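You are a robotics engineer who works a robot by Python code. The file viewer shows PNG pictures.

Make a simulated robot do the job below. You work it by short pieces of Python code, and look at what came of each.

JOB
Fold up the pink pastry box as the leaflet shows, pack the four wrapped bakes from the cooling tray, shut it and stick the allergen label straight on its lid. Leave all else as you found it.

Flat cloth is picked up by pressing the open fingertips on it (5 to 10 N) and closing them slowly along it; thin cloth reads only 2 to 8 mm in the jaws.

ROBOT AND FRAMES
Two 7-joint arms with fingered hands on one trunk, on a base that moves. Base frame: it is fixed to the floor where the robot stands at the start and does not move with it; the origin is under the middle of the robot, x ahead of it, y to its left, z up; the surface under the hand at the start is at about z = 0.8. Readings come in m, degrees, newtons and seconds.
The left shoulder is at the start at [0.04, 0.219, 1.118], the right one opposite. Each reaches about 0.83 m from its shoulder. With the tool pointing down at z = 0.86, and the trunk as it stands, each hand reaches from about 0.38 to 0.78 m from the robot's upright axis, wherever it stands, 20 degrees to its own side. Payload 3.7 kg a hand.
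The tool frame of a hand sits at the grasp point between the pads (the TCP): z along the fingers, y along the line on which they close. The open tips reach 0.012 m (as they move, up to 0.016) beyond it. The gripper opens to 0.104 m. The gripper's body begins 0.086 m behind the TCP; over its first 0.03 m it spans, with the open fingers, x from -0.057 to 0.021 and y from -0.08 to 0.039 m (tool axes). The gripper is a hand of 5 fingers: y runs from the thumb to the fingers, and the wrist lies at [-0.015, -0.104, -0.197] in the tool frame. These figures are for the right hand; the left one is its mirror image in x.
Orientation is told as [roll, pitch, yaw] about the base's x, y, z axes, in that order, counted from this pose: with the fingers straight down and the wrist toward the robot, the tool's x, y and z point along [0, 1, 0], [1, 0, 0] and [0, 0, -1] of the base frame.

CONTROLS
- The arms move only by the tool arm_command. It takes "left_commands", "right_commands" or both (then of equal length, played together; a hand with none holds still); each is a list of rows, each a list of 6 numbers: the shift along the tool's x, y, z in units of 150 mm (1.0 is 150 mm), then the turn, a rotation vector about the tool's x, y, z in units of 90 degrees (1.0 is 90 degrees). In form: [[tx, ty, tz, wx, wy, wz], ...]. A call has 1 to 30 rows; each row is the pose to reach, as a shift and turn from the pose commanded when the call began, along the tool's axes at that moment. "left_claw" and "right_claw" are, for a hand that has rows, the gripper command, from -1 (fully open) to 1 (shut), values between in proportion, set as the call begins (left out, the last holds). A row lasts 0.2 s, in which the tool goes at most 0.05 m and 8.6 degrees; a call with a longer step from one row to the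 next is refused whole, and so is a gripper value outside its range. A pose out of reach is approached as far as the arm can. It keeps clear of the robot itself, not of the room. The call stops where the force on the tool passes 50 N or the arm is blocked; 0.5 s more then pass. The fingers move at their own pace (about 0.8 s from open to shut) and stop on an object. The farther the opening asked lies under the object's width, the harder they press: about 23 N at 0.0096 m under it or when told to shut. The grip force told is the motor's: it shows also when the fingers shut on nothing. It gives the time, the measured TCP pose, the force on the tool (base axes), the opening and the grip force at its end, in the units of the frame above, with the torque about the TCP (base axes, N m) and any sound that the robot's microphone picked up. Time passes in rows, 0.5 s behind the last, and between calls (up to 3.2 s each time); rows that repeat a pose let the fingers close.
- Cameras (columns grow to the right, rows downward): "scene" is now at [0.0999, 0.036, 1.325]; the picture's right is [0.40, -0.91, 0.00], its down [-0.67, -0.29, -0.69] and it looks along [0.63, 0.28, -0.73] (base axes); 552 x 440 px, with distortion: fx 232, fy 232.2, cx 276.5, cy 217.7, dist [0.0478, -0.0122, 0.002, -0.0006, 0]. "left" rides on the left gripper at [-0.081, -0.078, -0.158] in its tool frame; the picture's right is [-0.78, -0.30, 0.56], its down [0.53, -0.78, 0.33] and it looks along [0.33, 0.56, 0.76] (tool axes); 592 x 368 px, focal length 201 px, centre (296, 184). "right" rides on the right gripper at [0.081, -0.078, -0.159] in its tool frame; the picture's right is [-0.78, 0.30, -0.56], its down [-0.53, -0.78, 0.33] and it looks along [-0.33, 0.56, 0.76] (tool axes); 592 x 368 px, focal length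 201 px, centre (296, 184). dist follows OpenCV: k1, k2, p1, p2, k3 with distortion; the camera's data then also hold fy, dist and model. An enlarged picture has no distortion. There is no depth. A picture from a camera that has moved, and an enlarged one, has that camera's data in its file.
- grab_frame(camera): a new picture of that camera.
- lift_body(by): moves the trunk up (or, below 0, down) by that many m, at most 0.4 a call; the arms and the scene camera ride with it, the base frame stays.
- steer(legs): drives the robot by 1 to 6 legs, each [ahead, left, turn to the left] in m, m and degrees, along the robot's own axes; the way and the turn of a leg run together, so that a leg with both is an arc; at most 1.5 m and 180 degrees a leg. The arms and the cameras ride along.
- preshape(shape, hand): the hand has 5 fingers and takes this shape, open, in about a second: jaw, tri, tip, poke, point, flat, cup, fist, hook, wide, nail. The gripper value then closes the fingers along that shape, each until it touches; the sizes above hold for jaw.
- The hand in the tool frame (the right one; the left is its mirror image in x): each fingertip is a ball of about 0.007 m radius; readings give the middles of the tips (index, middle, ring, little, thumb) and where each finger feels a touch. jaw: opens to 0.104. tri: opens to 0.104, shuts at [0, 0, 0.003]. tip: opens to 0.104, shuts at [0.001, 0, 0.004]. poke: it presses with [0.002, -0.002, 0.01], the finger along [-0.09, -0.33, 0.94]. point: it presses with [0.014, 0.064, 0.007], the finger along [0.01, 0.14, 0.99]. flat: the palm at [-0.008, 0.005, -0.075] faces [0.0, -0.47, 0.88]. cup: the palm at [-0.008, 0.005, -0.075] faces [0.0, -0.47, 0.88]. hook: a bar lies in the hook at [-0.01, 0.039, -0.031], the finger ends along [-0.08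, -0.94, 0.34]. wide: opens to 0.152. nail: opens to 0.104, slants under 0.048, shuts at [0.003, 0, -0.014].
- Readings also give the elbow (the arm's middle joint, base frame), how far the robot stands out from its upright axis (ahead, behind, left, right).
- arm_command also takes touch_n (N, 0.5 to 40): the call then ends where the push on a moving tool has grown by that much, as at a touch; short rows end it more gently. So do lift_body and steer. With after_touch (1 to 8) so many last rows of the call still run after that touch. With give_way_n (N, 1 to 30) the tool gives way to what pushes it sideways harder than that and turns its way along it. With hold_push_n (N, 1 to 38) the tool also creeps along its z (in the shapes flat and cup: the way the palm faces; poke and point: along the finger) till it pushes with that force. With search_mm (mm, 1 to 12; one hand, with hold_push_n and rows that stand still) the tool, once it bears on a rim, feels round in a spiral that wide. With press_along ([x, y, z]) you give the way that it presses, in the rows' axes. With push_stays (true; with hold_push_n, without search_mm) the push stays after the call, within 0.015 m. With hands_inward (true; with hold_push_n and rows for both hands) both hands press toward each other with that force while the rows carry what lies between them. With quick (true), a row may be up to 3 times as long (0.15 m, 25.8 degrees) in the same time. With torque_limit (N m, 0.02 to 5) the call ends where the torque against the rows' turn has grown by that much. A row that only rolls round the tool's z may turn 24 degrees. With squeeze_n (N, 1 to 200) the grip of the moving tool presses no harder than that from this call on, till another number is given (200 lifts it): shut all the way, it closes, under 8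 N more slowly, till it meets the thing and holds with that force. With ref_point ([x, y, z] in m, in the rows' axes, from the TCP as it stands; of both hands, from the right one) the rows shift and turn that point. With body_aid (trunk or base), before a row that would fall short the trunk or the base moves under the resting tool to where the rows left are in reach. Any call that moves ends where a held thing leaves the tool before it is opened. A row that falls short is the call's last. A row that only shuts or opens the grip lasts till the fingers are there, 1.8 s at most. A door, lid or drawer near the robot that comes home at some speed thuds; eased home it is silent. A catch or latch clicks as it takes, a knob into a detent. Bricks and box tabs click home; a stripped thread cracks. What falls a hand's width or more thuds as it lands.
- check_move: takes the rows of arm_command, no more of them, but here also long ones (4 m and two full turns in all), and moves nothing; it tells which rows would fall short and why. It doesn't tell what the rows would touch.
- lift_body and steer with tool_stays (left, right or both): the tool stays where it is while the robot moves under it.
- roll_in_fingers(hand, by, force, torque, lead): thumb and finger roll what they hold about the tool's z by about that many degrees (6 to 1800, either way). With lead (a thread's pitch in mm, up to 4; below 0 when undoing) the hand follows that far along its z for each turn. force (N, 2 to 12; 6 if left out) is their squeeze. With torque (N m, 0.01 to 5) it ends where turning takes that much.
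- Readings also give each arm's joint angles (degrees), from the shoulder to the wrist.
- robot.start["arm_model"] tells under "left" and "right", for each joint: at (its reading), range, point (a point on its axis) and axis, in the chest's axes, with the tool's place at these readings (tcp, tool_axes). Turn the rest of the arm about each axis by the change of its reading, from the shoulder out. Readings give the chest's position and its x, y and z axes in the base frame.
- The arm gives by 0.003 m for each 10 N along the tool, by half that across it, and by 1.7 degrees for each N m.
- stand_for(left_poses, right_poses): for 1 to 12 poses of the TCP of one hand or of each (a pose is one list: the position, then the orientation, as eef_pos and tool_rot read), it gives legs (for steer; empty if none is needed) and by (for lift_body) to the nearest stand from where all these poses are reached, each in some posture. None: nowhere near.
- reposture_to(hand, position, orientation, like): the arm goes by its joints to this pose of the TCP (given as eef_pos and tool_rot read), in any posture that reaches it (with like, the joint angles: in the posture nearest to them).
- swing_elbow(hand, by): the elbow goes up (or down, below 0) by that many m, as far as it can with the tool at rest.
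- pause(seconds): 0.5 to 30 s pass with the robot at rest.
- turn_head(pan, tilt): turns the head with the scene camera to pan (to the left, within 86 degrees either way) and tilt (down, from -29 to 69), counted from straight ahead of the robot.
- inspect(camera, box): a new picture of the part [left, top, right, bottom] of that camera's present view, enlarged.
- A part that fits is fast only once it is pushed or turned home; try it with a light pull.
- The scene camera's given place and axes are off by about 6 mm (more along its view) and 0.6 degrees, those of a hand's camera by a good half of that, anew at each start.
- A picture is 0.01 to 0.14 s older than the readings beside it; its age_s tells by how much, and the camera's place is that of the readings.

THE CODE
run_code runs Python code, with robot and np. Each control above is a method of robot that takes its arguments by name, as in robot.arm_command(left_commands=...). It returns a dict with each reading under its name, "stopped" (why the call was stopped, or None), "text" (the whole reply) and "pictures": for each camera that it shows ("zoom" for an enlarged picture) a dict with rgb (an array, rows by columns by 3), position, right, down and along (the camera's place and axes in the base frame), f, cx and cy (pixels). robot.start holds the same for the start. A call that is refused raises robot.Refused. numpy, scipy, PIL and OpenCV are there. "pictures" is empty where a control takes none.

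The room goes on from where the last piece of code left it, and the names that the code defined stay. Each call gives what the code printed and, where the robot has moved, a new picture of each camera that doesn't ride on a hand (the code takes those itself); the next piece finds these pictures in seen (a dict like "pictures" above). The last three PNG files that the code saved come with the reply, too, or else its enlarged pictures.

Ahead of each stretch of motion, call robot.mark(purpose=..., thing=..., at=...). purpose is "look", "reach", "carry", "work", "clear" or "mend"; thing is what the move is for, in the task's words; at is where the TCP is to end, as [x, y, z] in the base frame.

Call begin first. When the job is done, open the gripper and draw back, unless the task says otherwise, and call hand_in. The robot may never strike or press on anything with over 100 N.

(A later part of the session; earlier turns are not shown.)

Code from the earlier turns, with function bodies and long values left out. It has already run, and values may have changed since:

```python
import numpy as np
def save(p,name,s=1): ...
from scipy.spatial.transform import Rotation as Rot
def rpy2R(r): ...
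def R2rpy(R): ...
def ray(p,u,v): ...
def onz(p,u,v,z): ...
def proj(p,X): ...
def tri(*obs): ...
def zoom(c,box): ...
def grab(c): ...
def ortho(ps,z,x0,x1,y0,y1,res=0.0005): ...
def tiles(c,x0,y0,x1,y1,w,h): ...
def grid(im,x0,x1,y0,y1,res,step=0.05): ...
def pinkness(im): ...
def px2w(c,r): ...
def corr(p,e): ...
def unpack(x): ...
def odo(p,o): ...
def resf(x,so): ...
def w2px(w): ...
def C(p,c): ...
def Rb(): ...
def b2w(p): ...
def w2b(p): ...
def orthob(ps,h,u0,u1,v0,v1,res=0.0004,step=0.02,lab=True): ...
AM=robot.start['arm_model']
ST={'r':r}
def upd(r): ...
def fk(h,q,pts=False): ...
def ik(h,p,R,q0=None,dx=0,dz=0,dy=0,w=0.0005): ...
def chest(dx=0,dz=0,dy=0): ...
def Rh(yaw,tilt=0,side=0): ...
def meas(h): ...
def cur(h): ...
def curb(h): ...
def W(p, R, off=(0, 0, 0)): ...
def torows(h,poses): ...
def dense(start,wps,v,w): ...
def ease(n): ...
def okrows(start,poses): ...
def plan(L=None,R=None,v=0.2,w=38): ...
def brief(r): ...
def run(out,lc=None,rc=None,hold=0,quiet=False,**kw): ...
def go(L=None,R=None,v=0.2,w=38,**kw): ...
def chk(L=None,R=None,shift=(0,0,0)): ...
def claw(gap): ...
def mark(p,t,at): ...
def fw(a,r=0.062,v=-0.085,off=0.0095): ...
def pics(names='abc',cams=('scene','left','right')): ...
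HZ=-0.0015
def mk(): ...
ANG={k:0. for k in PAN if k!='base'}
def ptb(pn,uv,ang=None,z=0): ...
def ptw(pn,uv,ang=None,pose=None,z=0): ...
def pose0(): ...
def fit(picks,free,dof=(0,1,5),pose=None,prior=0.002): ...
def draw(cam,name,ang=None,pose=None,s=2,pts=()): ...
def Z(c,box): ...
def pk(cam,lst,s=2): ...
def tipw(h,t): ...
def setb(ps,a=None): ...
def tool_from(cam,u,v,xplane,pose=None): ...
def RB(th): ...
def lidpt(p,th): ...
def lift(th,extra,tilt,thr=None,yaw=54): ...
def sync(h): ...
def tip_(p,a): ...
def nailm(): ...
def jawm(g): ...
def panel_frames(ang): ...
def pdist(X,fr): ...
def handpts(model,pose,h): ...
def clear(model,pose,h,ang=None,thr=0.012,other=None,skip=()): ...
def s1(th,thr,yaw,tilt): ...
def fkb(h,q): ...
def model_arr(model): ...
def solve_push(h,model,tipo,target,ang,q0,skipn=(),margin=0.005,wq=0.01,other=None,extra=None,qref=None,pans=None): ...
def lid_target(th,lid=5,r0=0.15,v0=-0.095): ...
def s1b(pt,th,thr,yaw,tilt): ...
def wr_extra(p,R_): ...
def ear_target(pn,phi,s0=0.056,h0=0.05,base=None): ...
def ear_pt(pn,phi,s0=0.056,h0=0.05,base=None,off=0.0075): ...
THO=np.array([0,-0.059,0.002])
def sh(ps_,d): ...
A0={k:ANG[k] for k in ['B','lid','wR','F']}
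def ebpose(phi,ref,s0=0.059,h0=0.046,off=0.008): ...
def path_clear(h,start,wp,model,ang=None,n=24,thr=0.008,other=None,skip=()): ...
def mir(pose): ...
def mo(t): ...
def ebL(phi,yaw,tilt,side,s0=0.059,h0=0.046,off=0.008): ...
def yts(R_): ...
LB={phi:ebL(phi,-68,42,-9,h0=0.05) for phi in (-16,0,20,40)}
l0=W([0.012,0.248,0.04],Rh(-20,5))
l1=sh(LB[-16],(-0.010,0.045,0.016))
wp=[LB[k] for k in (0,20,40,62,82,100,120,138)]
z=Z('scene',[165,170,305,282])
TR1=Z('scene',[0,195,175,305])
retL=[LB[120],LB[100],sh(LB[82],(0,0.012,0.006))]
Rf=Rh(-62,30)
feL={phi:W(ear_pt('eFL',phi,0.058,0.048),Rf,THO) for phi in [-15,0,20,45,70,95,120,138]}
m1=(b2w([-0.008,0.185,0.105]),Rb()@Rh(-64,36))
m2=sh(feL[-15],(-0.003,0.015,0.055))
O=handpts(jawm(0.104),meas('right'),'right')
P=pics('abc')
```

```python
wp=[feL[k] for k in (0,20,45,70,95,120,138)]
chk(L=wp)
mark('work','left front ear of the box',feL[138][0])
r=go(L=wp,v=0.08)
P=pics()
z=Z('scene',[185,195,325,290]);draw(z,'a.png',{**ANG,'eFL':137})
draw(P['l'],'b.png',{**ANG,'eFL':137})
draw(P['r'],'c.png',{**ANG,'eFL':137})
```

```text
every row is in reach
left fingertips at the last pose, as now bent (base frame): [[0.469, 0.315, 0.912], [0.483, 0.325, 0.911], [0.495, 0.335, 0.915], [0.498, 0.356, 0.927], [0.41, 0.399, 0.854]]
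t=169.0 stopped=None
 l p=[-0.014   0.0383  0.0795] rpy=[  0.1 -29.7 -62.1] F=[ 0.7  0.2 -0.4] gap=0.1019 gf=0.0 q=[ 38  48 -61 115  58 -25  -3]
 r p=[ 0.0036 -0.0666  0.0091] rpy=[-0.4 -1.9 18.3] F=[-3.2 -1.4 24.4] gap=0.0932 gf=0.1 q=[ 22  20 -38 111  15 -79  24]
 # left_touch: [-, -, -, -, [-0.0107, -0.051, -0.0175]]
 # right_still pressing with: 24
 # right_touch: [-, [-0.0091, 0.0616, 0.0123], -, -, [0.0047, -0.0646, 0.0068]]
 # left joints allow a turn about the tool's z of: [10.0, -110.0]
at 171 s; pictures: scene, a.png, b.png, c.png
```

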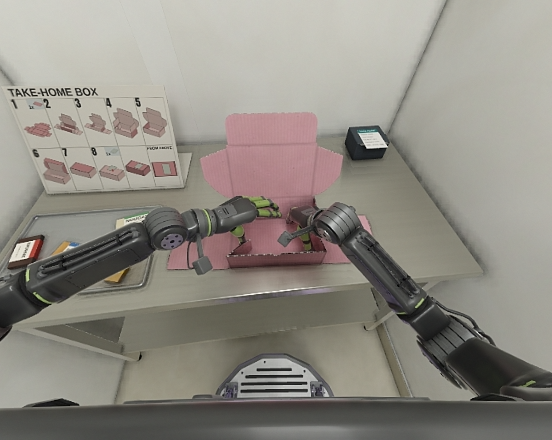

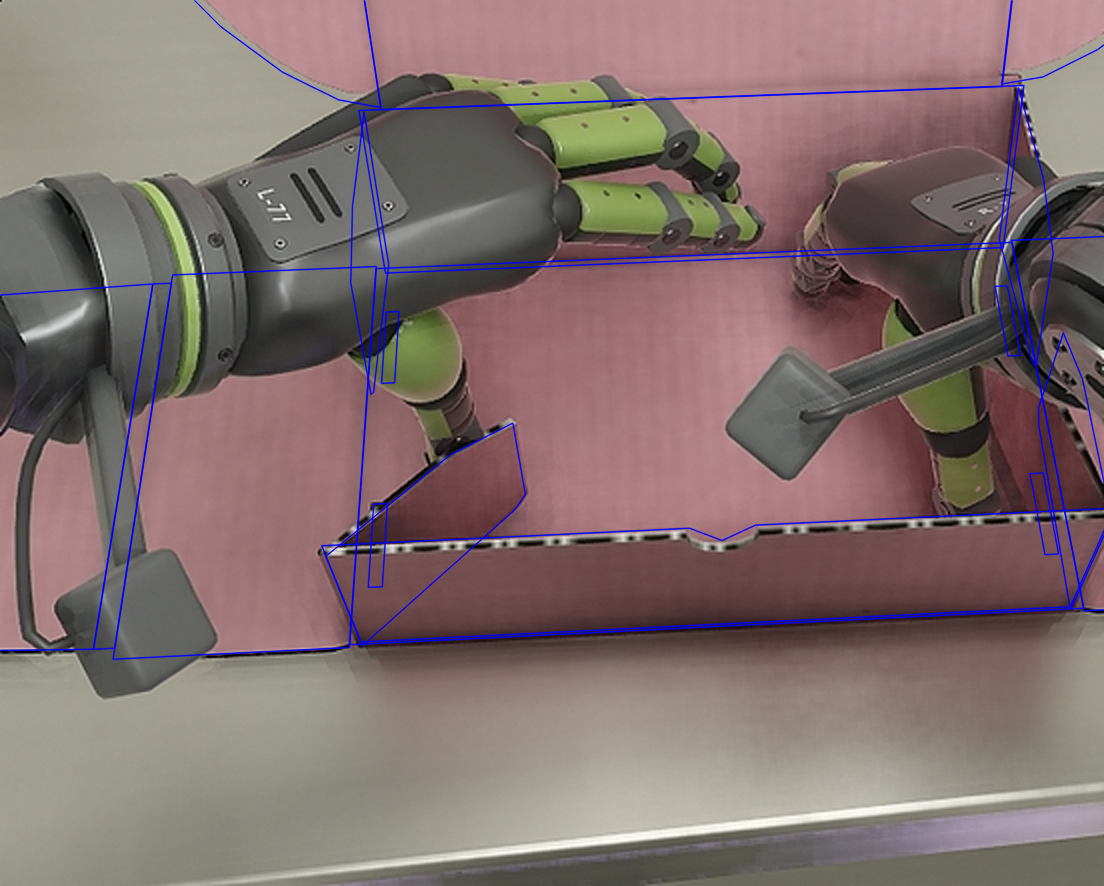

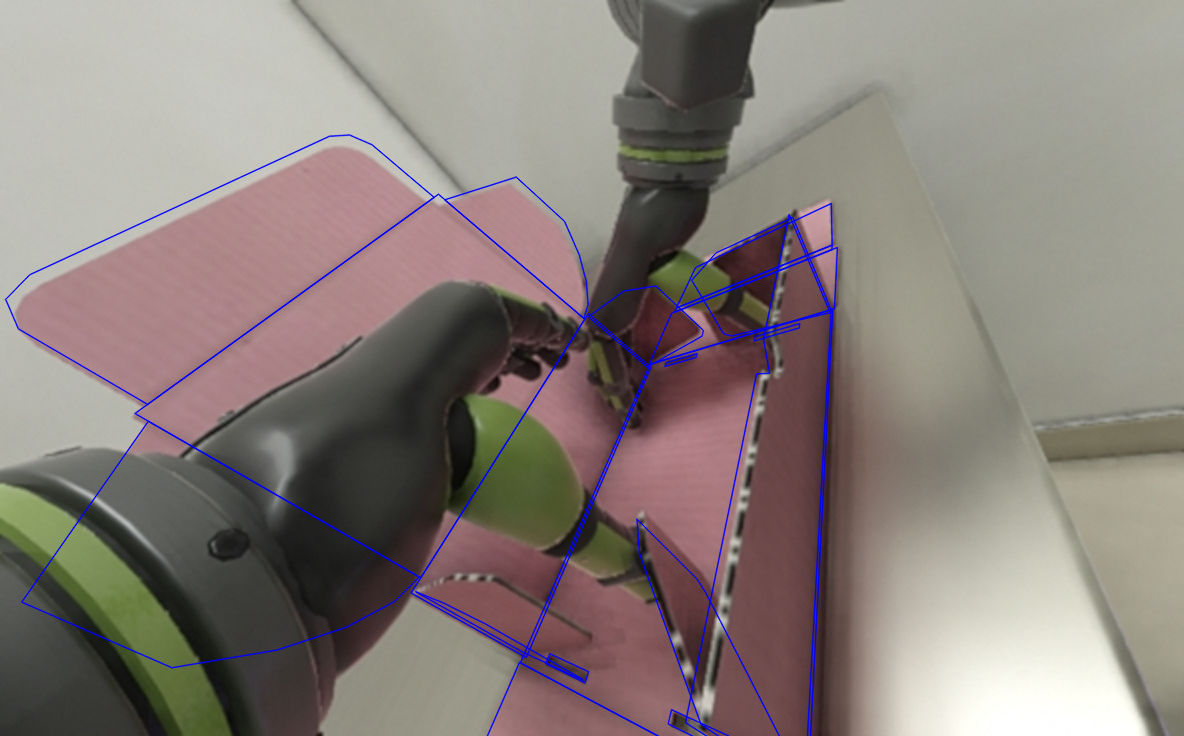

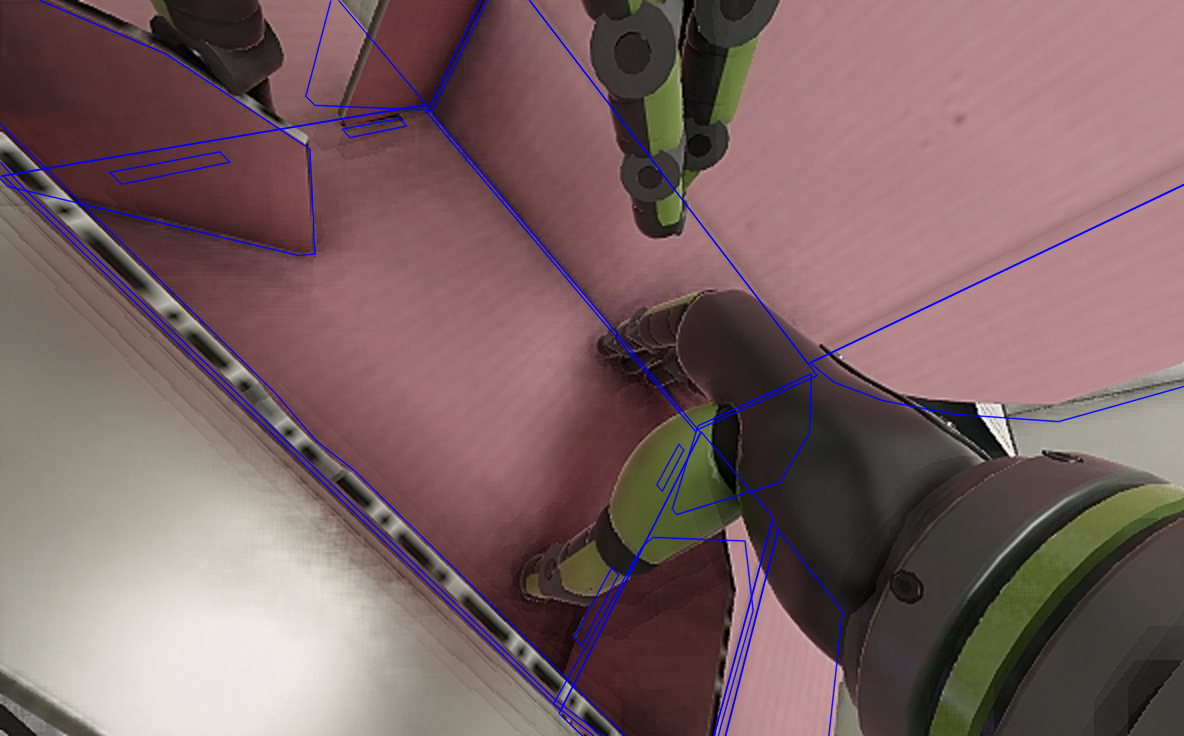

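```python
from scipy.optimize import minimize
def chain(a):
    t=np.cumsum(np.radians(a));L_=[0.078,0.007,0.076];P_=[np.array([0,HZ])]
    for l,x in zip(L_,t): P_.append(P_[-1]+l*np.array([np.cos(x),np.sin(x)]))
    return np.array(P_),t
def sdist(a,c):
    P_,t=chain(a);best=None;s0=0
    for i,l in enumerate([0.078,0.007,0.076]):
        d=np.array([np.cos(t[i]),np.sin(t[i])]);s=(c-P_[i])@d;sc=np.clip(s,0,l if i<2 else 1);e=c-P_[i]-sc*d
        dd=np.linalg.norm(e)*np.sign(e@np.array([d[1],-d[0]]))
        if best is None or abs(dd)<abs(best[0]): best=(dd,s0+sc)
        s0+=l
    return best
def simflap(path,kr,rest=(0,0,0)):
    a=np.array(rest,float);out=[]
    for c0,c1 in zip(path[:-1],path[1:]):
        for s in np.linspace(0,1,7)[1:]:
            c=np.array(c0)+s*(np.array(c1)-c0)
            rr=minimize(lambda x:((x-rest)**2@[1,kr,kr])/1e3,a+[2,1,1],constraints=[{'type':'ineq','fun':lambda x:(sdist(x,c)[0]-0.0095)*1e3}],bounds=[(0,90),(0,100),(0,100)],method='SLSQP');a=rr.x
        out.append((a.round(),round(sdist(a,c)[1]-0.085,3)))
    return out
pathA=[(0.068,-0.012),(0.07,0.02),(0.062,0.052),(0.044,0.082),(0.018,0.106),(-0.012,0.116),(-0.04,0.108)]
for kr in (0.15,0.4,1.0): print(kr,[(list(a.astype(int).tolist()),float(r_)) for a,r_ in simflap(pathA,kr)])
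for y,T in [(10,72),(25,72),(40,70),(25,62)]:
    p=W([-0.10,-0.215,0.009],Rh(y,T),THO);q,e,ea,Pj=ik('right',*p,q0=[-20,30,-10,110,90,-10,-60])
    print(y,T,q.round(),round(e,4),round(ea,1),'elb',w2b(Pj[3]).round(2),'wr',w2b(Pj[5]).round(2),clear(jawm(0.104),p,'right',thr=0.02))
print(AM['right']['range'])
```

```text
0.15 [([25, 0, 0], -0.012), ([47, 8, 1], -0.005), ([5, 61, 58], 0.079), ([6, 62, 60], 0.111), ([6, 66, 64], 0.137), ([6, 70, 69], 0.151)]
0.4 [([25, 0, 0], -0.012), ([47, 4, 0], -0.004), ([63, 26, 12], 0.005), ([16, 59, 57], 0.099), ([17, 62, 60], 0.124), ([17, 67, 65], 0.14)]
1.0 [([25, 0, 0], -0.012), ([47, 2, 0], -0.004), ([66, 10, 5], 0.007), ([72, 28, 22], 0.025), ([43, 53, 50], 0.089), ([41, 59, 57], 0.11)]
10 72 [ -27.  -13.   23.  112.  125.  -47. -122.] 0.0 0.0 elb [-0.55 -0.13  0.09] wr [-0.3  -0.27  0.03] {'thD/oR': 16, 'thD/sR': 16, 'thD/iR': 16, 'cuff/table': 15, 'wrist/table': 13, 'cam/table': 16, 'thD/table': 4, 'thP/table': 11}
25 72 [ -25.    0.   21.  107.  128.  -53. -113.] 0.0 0.0 elb [-0.54 -0.2   0.08] wr [-0.28 -0.31  0.03] {'thD/oR': 16, 'thD/sR': 16, 'thD/iR': 16, 'cuff/table': 15, 'wrist/table': 13, 'cam/table': 16, 'thD/table': 4, 'thP/table': 11}
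40 70 [ -20.   12.   18.  101.  129.  -61. -106.] 0.0 0.0 elb [-0.52 -0.26  0.08] wr [-0.25 -0.36  0.03] {'thD/oR': 16, 'thD/sR': 16, 'thD/iR': 16, 'thD/table': 4, 'thP/table': 11}
25 62 [ -27.    7.   16.  114.  118.  -40. -102.] 0.0 0.0 elb [-0.55 -0.24  0.08] wr [-0.27 -0.31  0.06] {'thD/oR': 16, 'thD/sR': 16, 'thD/iR': 16, 'thD/table': 4, 'thP/table': 14}
[[-66.0, 170.0], [-23.0, 147.0], [-147.0, 147.0], [2.0, 144.0], [-164.0, 164.0], [-115.0, 115.0], [-172.0, 172.0]]
at 171 s; pictures: none, as the robot has not moved
```

```python
ANG.update(eFL=93.,eBL=100.,eFR=95.,eBR=92.,F=84.5,B=78.);A0.update(F=84.5,B=78.)
sync('left');sync('right')
Lw1=W(ear_pt('eFL',110,0.062,0.070),Rh(-58,27),THO)
Lw2=W(ear_pt('eFL',100,0.058,0.092),Rh(-48,21),THO)
pin=ptb('F',(-0.079-0.054,0.055),z=-0.0015);print(pin)
Lp=W(pin,Rh(0,7),(0,0,0.003));Lpa=sh(Lp,(0.002,0.003,0.055));Lpa=(Lpa[0],Rb()@Rh(-8,9))
path_clear('left',cur('left'),[Lw1,Lw2],jawm(0.104),thr=0.008,other=O)
path_clear('left',Lw2,[Lpa,Lp],lambda s:jawm(max(0.04,0.104-0.2*s)),thr=0.008)
RA=Rh(40,70)
Rin=W([-0.05,-0.186,0.0075],RA,THO)
dA=np.array([np.cos(np.radians(40)),np.sin(np.radians(40)),0])
Rpre=sh(Rin,-0.06*dA+[0,0,0.003])
r1=W([-0.004,-0.075,0.075],Rh(22,3));r2=W([-0.03,-0.14,0.125],Rh(36,22));r3=W([-0.11,-0.225,0.075],Rh(44,55),THO)
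path_clear('right',cur('right'),[r1,r2,r3,Rpre],jawm(0.104),thr=0.008,n=40)
q=ST['r']['right_joint angles']
for p in [r1,r2,r3,Rpre,Rin]:
    q,e,ea,Pj=ik('right',*p,q0=q);print(w2b(p[0]).round(3),q.round(),round(e,4),w2b(Pj[3]).round(2))
o=plan(L=[Lw1,Lw2,Lpa,Lp],R=[r1,r2,r3,Rpre,Rin]);print(len(o['left']))
chk(L=[Lw1,Lw2,Lpa,Lp]);chk(R=[r1,r2,r3,Rpre,Rin])
```

```text
[-0.0842  0.055   0.0523]
 0.00 [-0.013  0.04   0.082] {'ixD/other': 23, 'miD/other': 29}
 0.04 [-0.011  0.044  0.085] {'ixD/other': 27}
 0.09 [-0.008  0.047  0.088] {'thP/eFL': 7}
 0.13 [-0.006  0.05   0.091] {'thD/eFL': 6, 'thP/eFL': 5}
 0.17 [-0.004  0.053  0.093] {'thD/eFL': 5, 'thP/eFL': 4}
 0.22 [-0.002  0.056  0.096] {'thD/eFL': 3, 'thP/eFL': 4}
 0.26 [0.    0.059 0.098] {'thD/eFL': 3, 'thP/eFL': 5}
 0.30 [0.002 0.061 0.1  ] {'thD/eFL': 1, 'thP/eFL': 7}
 0.35 [0.002 0.063 0.102] {'thD/eFL': 1}
 0.39 [0.003 0.065 0.104] {'thD/eFL': 0}
 0.43 [0.004 0.066 0.105] {'thD/eFL': 0}
 0.48 [0.004 0.068 0.107] {'thD/eFL': 0}
 0.52 [0.004 0.069 0.108] {'thD/eFL': 0}
 0.57 [0.005 0.071 0.11 ] {'thD/eFL': 1}
 0.61 [0.005 0.072 0.111] {'thD/eFL': 2}
 0.65 [0.006 0.073 0.112] {'thD/eFL': 3}
 0.70 [0.006 0.075 0.113] {'thD/eFL': 5}
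 0.74 [0.006 0.076 0.115] {'thD/eFL': 6}
 0.78 [0.006 0.077 0.116] {'thD/eFL': 7}
 0.00 [-0.001 -0.068 -0.007] {'thD/base': -7, 'thP/base': 2, 'ixD/base': -8, 'miD/base': -8, 'riD/base': -7, 'liD/base': 1, 'riD/B': 5, 'riP/B': 6, 'liD/B': 3, 'liP/B': 4, 'hand/eBR': 7, 'handL/eBR': -3, 'thD/table': -17, 'thP/table': 5, 'ixD/table': -14, 'miD/table': -14, 'riD/table': -10, 'liD/table': 4}
 0.03 [-0.001 -0.068  0.008] {'thD/base': -5, 'ixD/base': -2, 'miD/base': -2, 'riD/base': 2, 'riD/B': 8, 'liD/B': 6, 'liP/B': 7, 'handL/eBR': 5, 'thD/table': -2, 'ixD/table': 1, 'miD/table': 1, 'riD/table': 5}
 0.21 [-0.005 -0.078  0.083] {'thD/eFR': 8}
 0.23 [-0.007 -0.082  0.09 ] {'thD/eFR': 4}
 0.26 [-0.009 -0.088  0.097] {'thD/eFR': 4}
 0.28 [-0.011 -0.095  0.103] {'thD/eFR': 8}
 1.00 [-0.082 -0.213  0.067] {'thD/table': 5}
[-0.004 -0.075  0.075] [ 27.  21. -35. 118.  23. -87.  21.] 0.0 [-0.28 -0.31  0.12]
[-0.03  -0.14   0.125] [ 10.  39. -14. 130.  48. -61.   1.] 0.0 [-0.38 -0.4   0.13]
[-0.087 -0.203  0.124] [-15.  10.  27. 120. 100. -67. -69.] 0.0 [-0.49 -0.26  0.07]
[-0.082 -0.213  0.067] [-13.  -1.  32. 100. 113. -76. -95.] 0.0 [-0.48 -0.2   0.06]
[-0.036 -0.174  0.064] [ -7.  -4.  27.  97. 108. -71. -97.] 0.0 [-0.45 -0.18  0.06]
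16
every row is in reach
left fingertips at the last pose, as now bent (base frame): [[0.427, 0.366, 0.862], [0.424, 0.383, 0.861], [0.422, 0.399, 0.866], [0.413, 0.414, 0.884], [0.305, 0.35, 0.853]]
every row is in reach
right fingertips at the last pose, as now bent (base frame): [[0.47, 0.168, 0.924], [0.484, 0.158, 0.924], [0.494, 0.145, 0.925], [0.494, 0.121, 0.929], [0.444, 0.131, 0.816]]
at 175 s; pictures: scene
```

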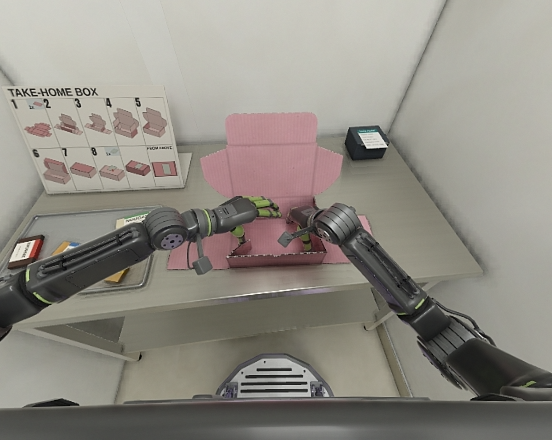

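```python
r1=W([-0.002,-0.068,0.085],Rh(22,3));r2=W([-0.028,-0.135,0.135],Rh(36,22))
mark('clear','left front ear of the box',Lw2[0])
r=go(L=[Lw1,Lw2],v=0.12,quiet=True)
sync('right')
mark('reach','front wall (left hand) and right side flap (right hand) of the box',Lp[0])
r=go(L=[Lpa,Lp],R=[r1,r2,r3,sh(Rpre,(0,0,0.004))],lc=claw(0.04),v=0.18)
P=pics()
draw(P['l'],'b.png');draw(P['r'],'c.png')
```

```text
t=180.4 stopped=None
 l p=[-0.0852  0.0548  0.0554] rpy=[ 0.  -6.6 -0.1] F=[-0.6  0.4  0.5] gap=0.0395 gf=0.0 q=[  28   21  -64  131   -6 -107   66]
 r p=[-0.0801 -0.2101  0.0741] rpy=[  2.3 -68.5  37.8] F=[0.3 0.1 0.4] gap=0.1014 gf=0.1 q=[ -20   14   19  104  128  -59 -101]
 # left joints allow a turn about the tool's z of: [280.0, -10.0]
 # right joints allow a turn about the tool's z of: [110.0, -140.0]
at 180 s; pictures: scene, a.png, b.png, c.png
```

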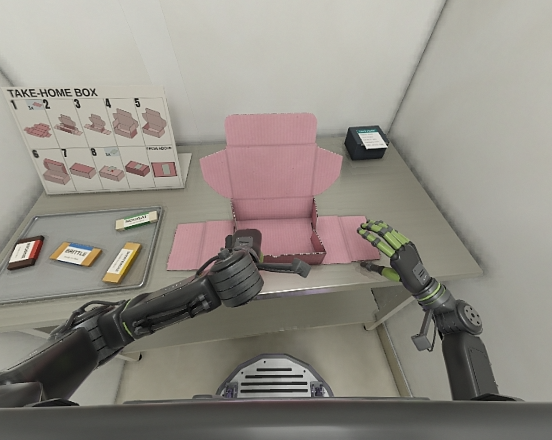

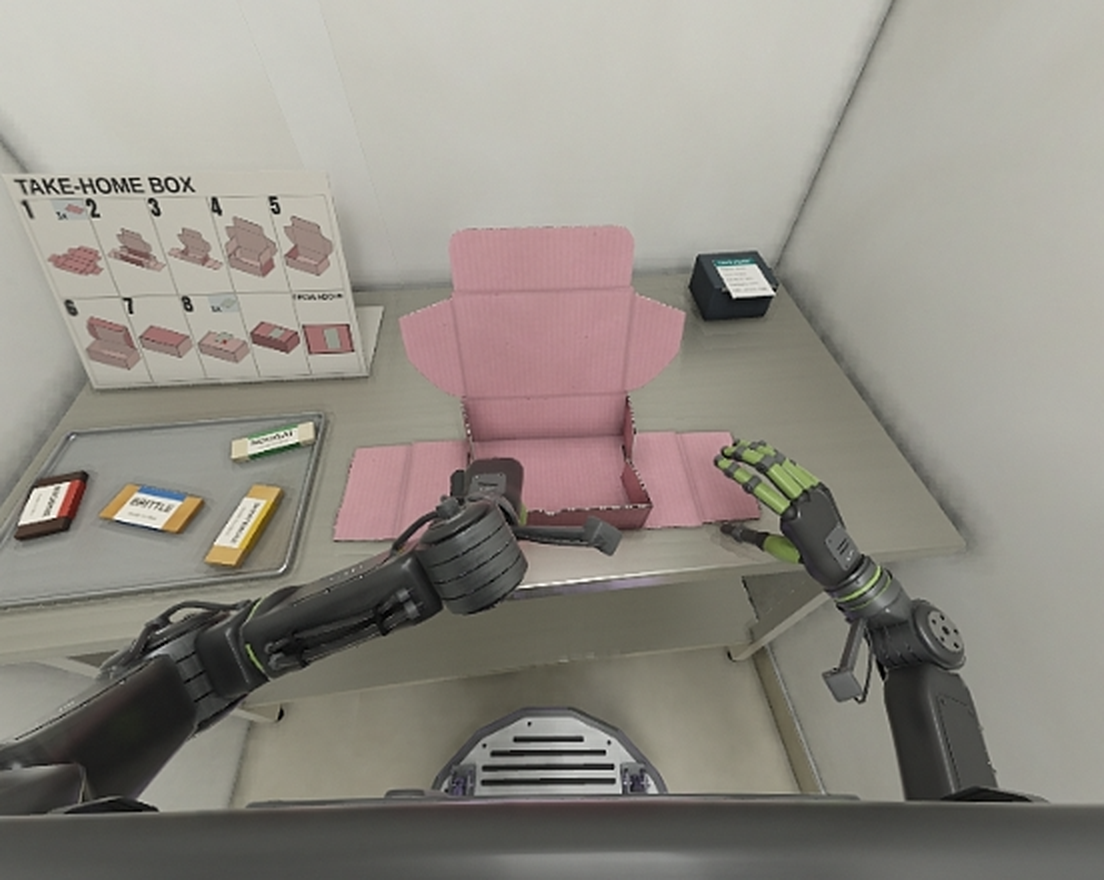

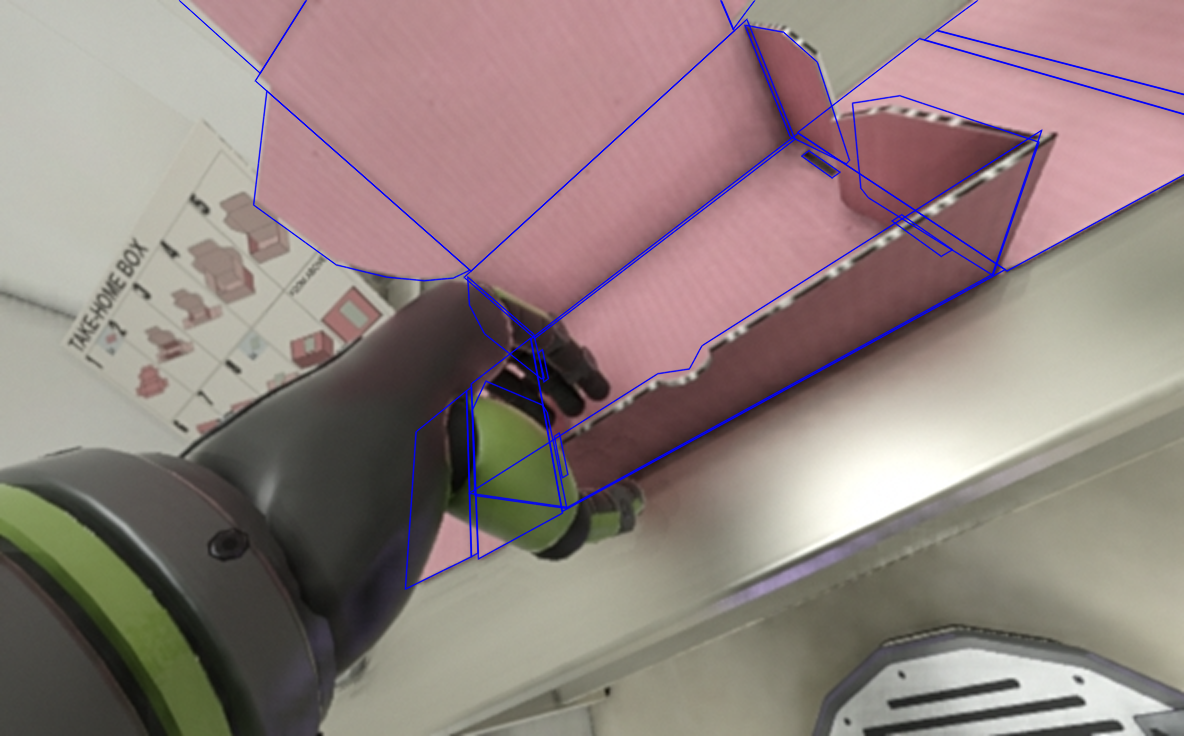

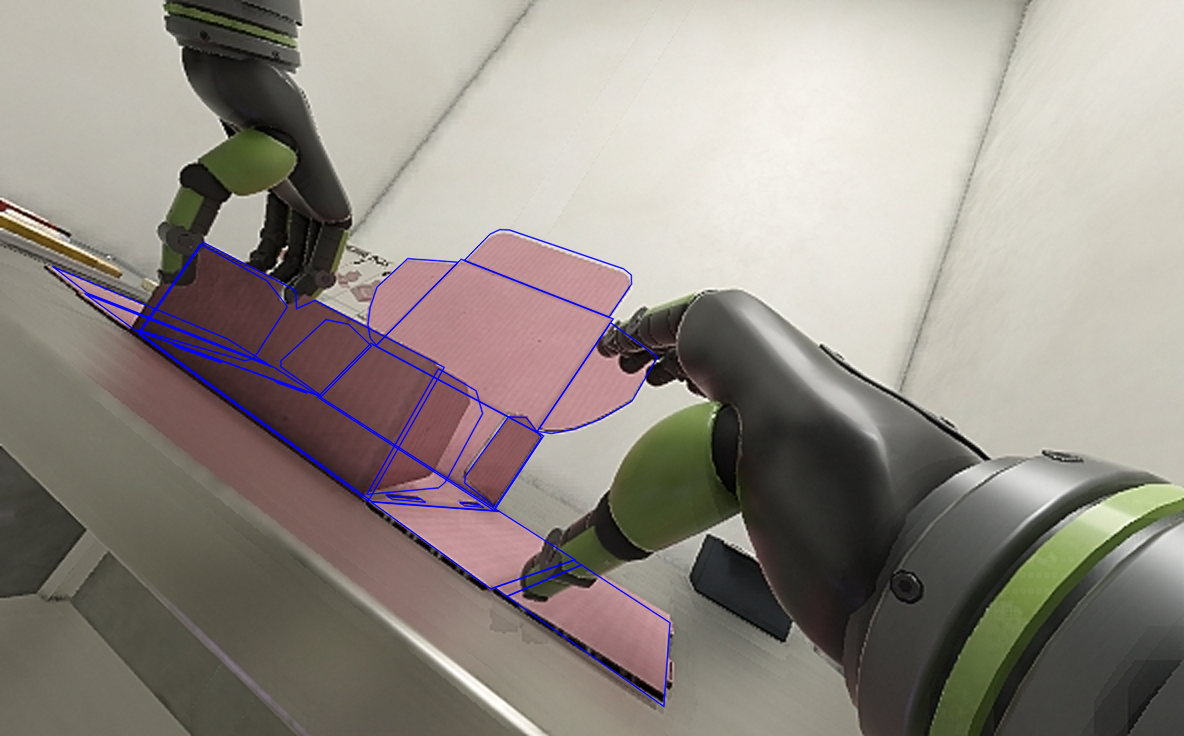

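```python
sync('left');sync('right')
def tipped(pose,deg,k=0.7):
    piv=np.array([0.079,0,-0.003]);p=w2b(pose[0]);R_=Rb().T@pose[1]
    Ry=lambda d:Rot.from_euler('y',d,degrees=True).as_matrix()
    return b2w(piv+Ry(deg)@(p-piv)),Rb()@Ry(deg*k)@R_
L0=cur('left')
Lup=[tipped(L0,d,0.45) for d in (5,10,14.5)]
chk(L=Lup)
mark('work','front wall of the box (pinch and tip up)',Lup[-1][0])
r=run({'left':[L0]},lc=1,squeeze_n=20)
r=go(L=Lup,v=0.08)
P=pics()
```

```text
every row is in reach
left fingertips at the last pose, as now bent (base frame): [[0.415, 0.364, 0.894], [0.412, 0.381, 0.894], [0.41, 0.397, 0.898], [0.408, 0.413, 0.91], [0.36, 0.36, 0.895]]
t=182.3 stopped=None
 l p=[-0.085   0.0543  0.0556] rpy=[-0.  -6.7 -0. ] F=[ 1.3 -0.7  0.3] gap=0.0001 gf=20.2 q=[  28   21  -64  131   -6 -107   66]
 r p=[-0.0802 -0.2102  0.074 ] rpy=[  2.3 -68.5  37.8] F=[ 0.6 -0.4  0.5] gap=0.1014 gf=0.1 q=[ -20   14   19  104  128  -59 -101]
 # left_mean force: [0.15, -0.01, 0.3]
 # left_touch: [[-0.0065, -0.0022, 0.0037], [0.0109, -0.0019, 0.0042], [0.0279, -0.0024, 0.0013], [0.0429, -0.0021, -0.0129], [0.0002, -0.0047, 0.0027]]
 # right_mean force: [0.02, -0.16, -0.02]
 # left joints allow a turn about the tool's z of: [280.0, -10.0]
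t=183.6 stopped=None
 l p=[-0.0665  0.055   0.096 ] rpy=[ 0.   0.  -0.1] F=[-0.2  0.2 -0.3] gap=0.0001 gf=19.7 q=[  35   17  -54  129    7 -115   61]
 r p=[-0.0799 -0.2102  0.0739] rpy=[  2.4 -68.4  37.6] F=[ 0.2 -1.  -0.7] gap=0.1014 gf=0.0 q=[ -20   14   19  104  128  -59 -101]
 # left_touch: [[-0.007, -0.0014, 0.0042], [0.0098, -0.0034, 0.0028], [0.0275, -0.0045, -0.0001], [0.0418, -0.0045, -0.014], [-0.0006, -0.0042, 0.0029]]
 # left joints allow a turn about the tool's z of: [260.0, 0.0]
at 184 s; pictures: scene, a.png, b.png, c.png
```

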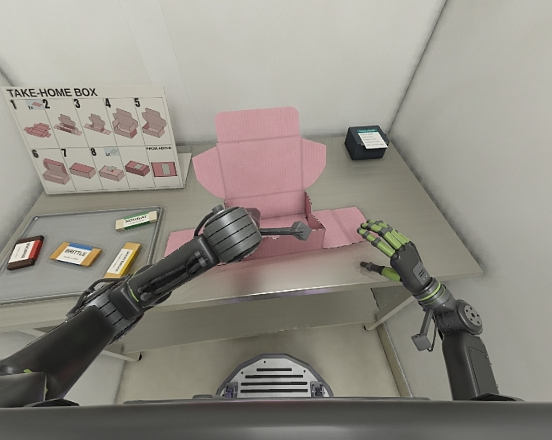

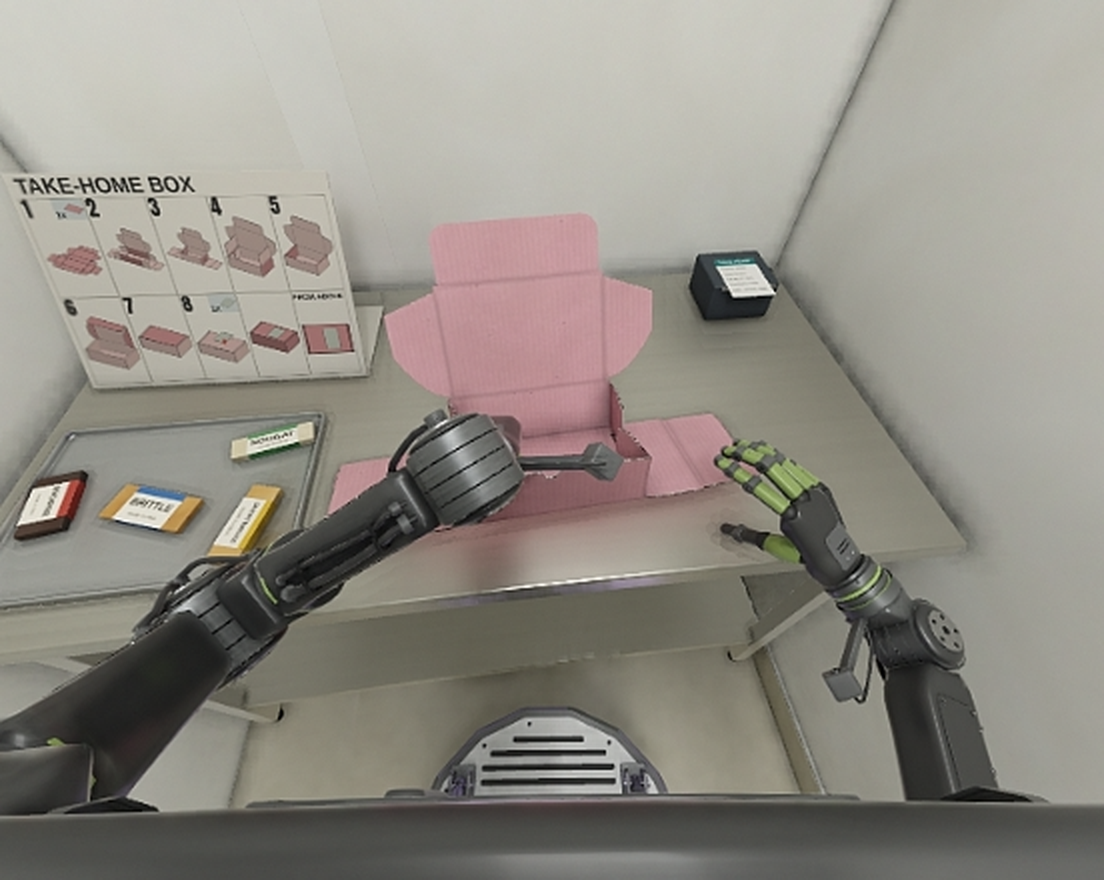

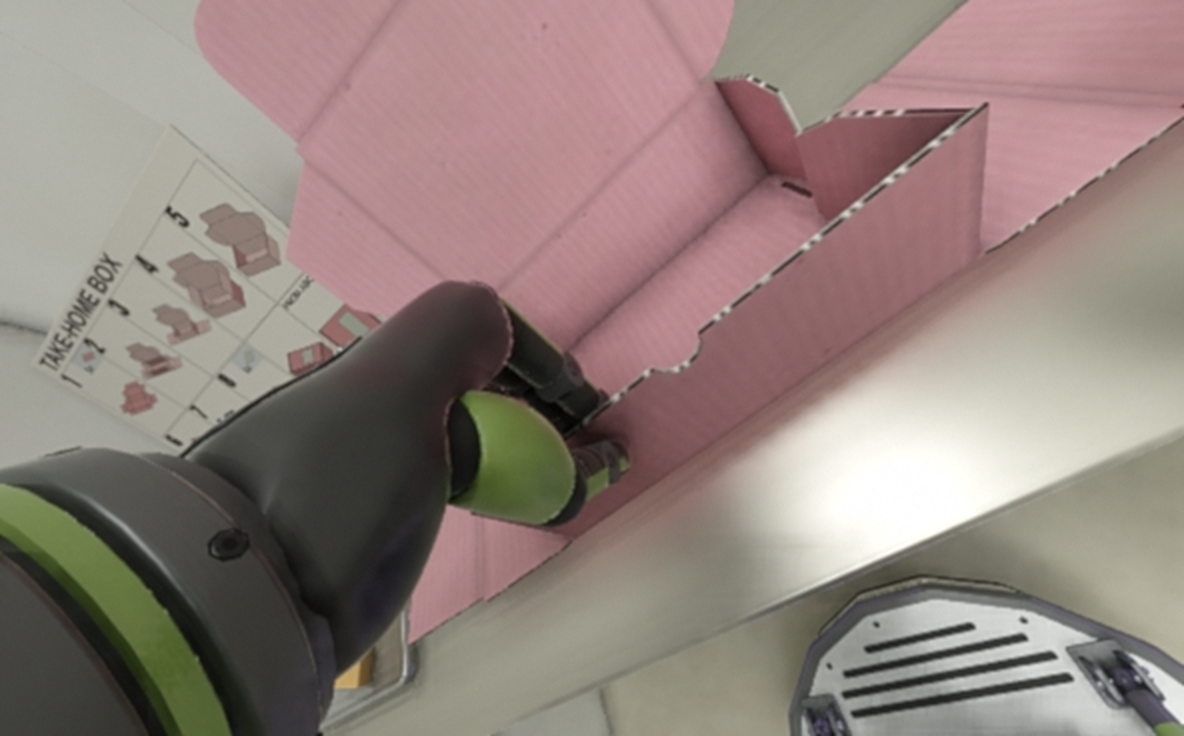

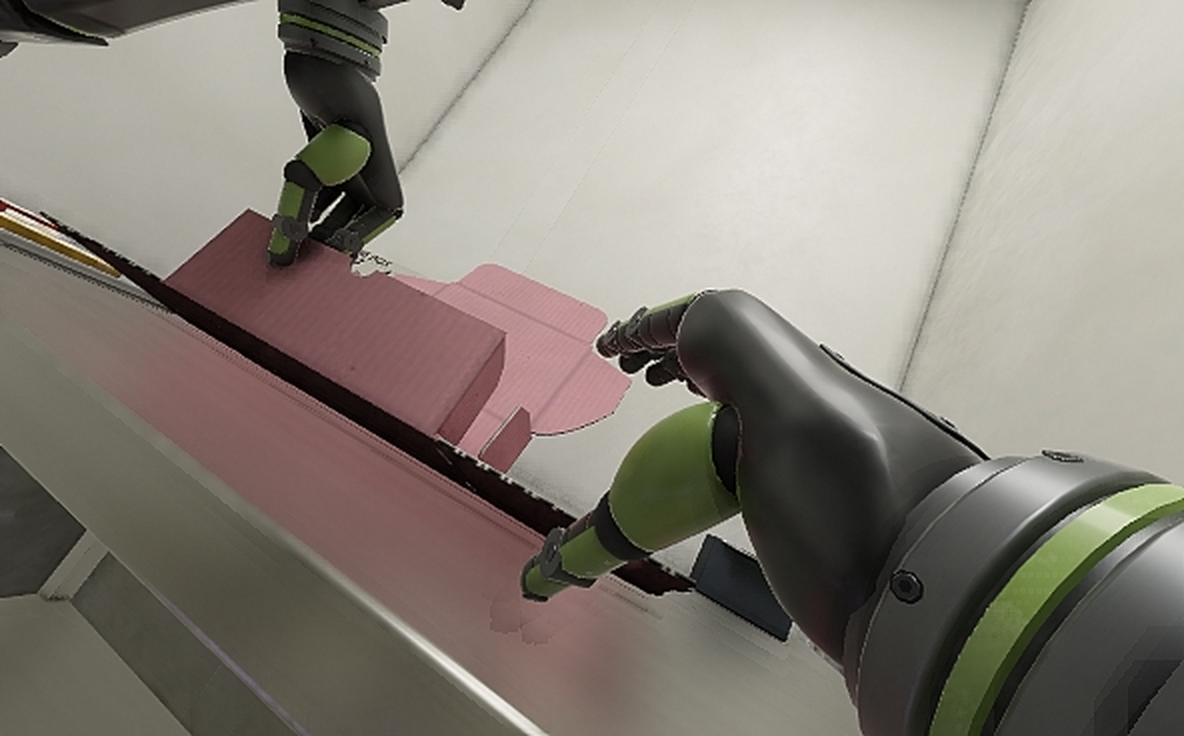

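```python
zs=Z('scene',[150,170,380,280]);save(zs,'a.png',2)
zr=Z('right',[180,180,380,320]);save(zr,'c.png',2)
print(zs['rgb'].shape,zr['rgb'].shape)
```

```text
(443, 552, 3) (368, 592, 3)
at 184 s; pictures: a.png, c.png
```

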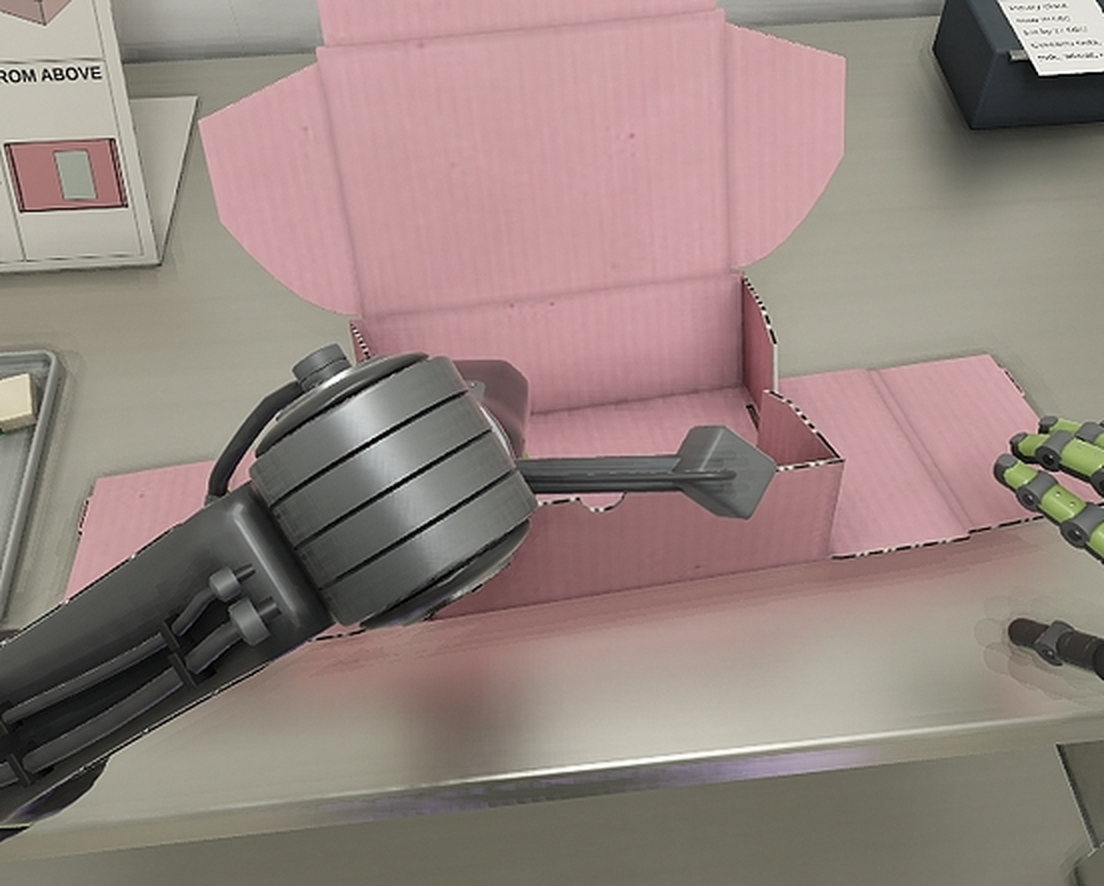

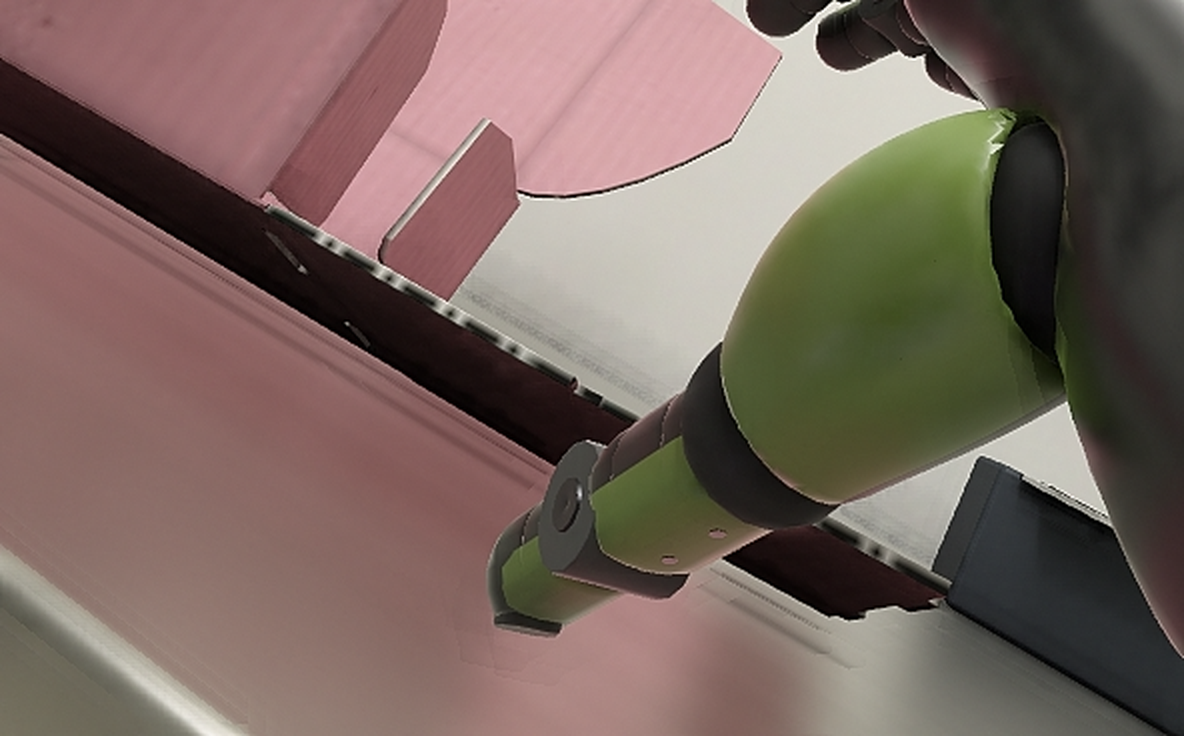

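```python
picks=pk(zs,[(96,477,'iL',(0.073,0.285)),(989,354,'iR',(0.073,-0.285)),(968,536,'oR',(-0.08,-0.202)),(833,556,'oR',(-0.08,-0.124)),(844,459,'F',(-0.157,-0.1205)),(744,272,'B',(0.157,-0.1205)),(350,320,'B',(0.157,0.1205)),(741,387,'base',(0.079,-0.1205))])+pk(zr,[(578,380,'oR',(-0.08,-0.202)),(952,584,'iR',(-0.073,-0.285))])
ps,a=fit(picks,['F','B','oR','oL'],dof=(0,1,2,3,4,5))
draw(zs,'a.png',a,ps)
for pn,uv in [('oR',(-0.08,-0.202)),('oR',(-0.08,-0.124)),('oR',(0.08,-0.202)),('iL',(-0.073,0.285)),('iL',(0.073,0.285)),('F',(-0.133,0.055))]: print(pn,uv,w2b(ptw(pn,uv,a,ps)).round(4))
```

```text
pose [ 0.4659  0.3331  0.8243  0.6469 14.6624 16.9453] {'F': 82.8, 'B': 76.0, 'oR': 1.9, 'oL': -0.2} res mm [0.9 0.1 1.3 1.5 0.3 1.1 0.4 2.6 0.7 0.9]
oR (-0.08, -0.202) [-0.046  -0.2012  0.0412]
oR (-0.08, -0.124) [-0.0558 -0.1238  0.0397]
oR (0.08, -0.202) [ 0.1077 -0.1825  0.0007]
iL (-0.073, 0.285) [-0.0975  0.283   0.0417]
iL (0.073, 0.285) [0.0428 0.3001 0.0047]
F (-0.133, 0.055) [-0.0678  0.0544  0.0932]
at 184 s; pictures: a.png
```

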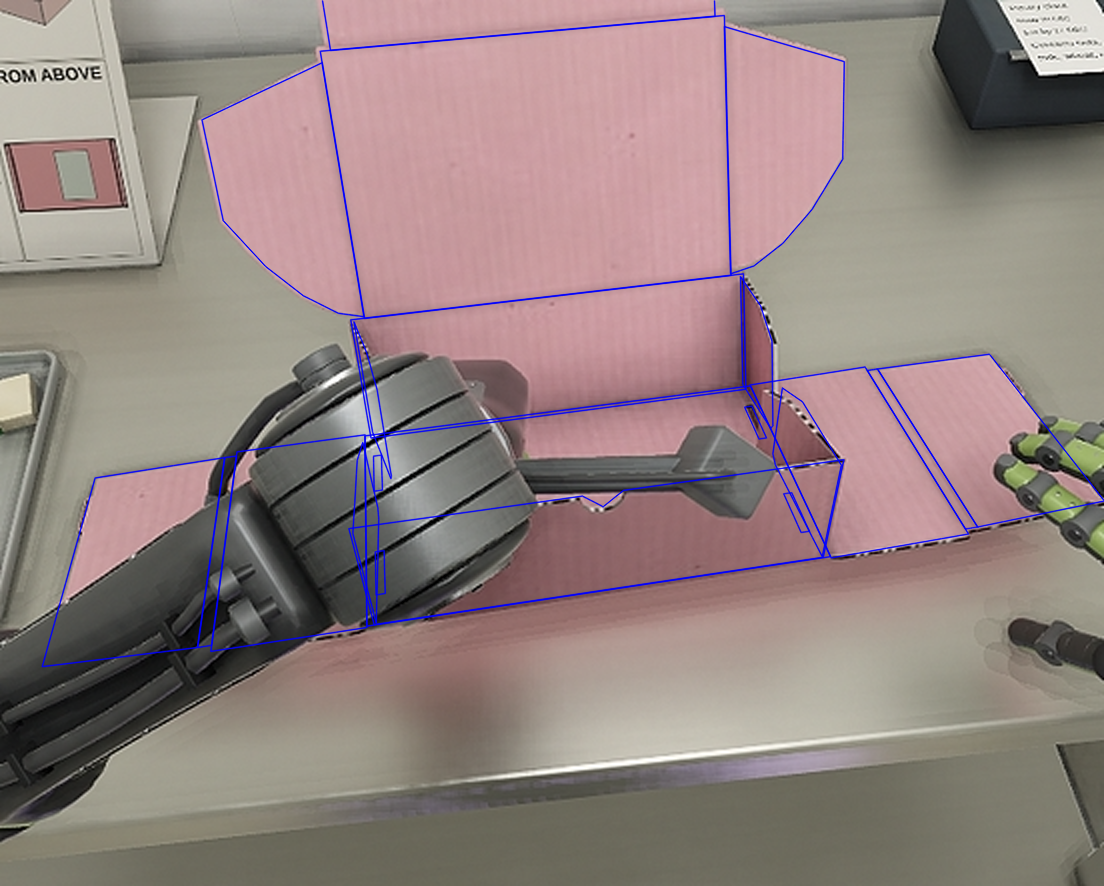

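```python
ANG.update(F=82.8,B=76.,eFR=103.)
def yawed(pose,deg): return pose[0],Rot.from_euler('z',deg,degrees=True).as_matrix()@pose[1]
Lsq=yawed(cur('left'),-7.5)
Lsq=(Lsq[0],Lsq[1]@Rot.from_euler('x',-1.5,degrees=True).as_matrix())
Rin=W([-0.042,-0.186,0.0085],RA,mo(THO))
chk(L=[Lsq],R=[Rin])
mark('reach','right side flap of the box (thumb under it)',Rin[0])
r=go(L=[Lsq],R=[sh(Rin,-0.035*dA),Rin],v=0.08)
P=pics()
zs=Z('scene',[150,170,380,280]);save(zs,'a.png',2)
zr=Z('right',[180,180,380,320]);save(zr,'c.png',2)
print(w2b(tipw('right',ST['r']['right_fingertips'][4])))
```

```text
every row is in reach
left fingertips at the last pose, as now bent (base frame): [[0.391, 0.359, 0.894], [0.389, 0.376, 0.895], [0.387, 0.393, 0.898], [0.386, 0.407, 0.91], [0.379, 0.364, 0.895]]
right fingertips at the last pose, as now bent (base frame): [[0.474, 0.168, 0.921], [0.488, 0.158, 0.922], [0.498, 0.144, 0.923], [0.498, 0.121, 0.927], [0.452, 0.132, 0.812]]
t=185.4 stopped=None
 l p=[-0.0647  0.0541  0.0955] rpy=[ 0.1 -1.6 -7.2] F=[-0.5  0.8 -1.2] gap=0.0001 gf=19.9 q=[  34   20  -54  131   10 -109   57]
 r p=[-0.0274 -0.1748  0.0641] rpy=[  0.4 -69.5  39.8] F=[ 0.5  0.3 -0.2] gap=0.1014 gf=0.1 q=[ -12   13    9   97  128  -53 -106]
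 # left_touch: [[-0.0075, 0.0003, 0.0049], [0.0092, -0.0031, 0.0033], [0.0262, -0.0057, -0.0006], -, [0.0002, -0.004, 0.0031]]
 # left joints allow a turn about the tool's z of: [250.0, -10.0]
 # right joints allow a turn about the tool's z of: [110.0, -310.0]
[-0.0418 -0.1867  0.0083]
at 185 s; pictures: scene, b.png, a.png, c.png
```

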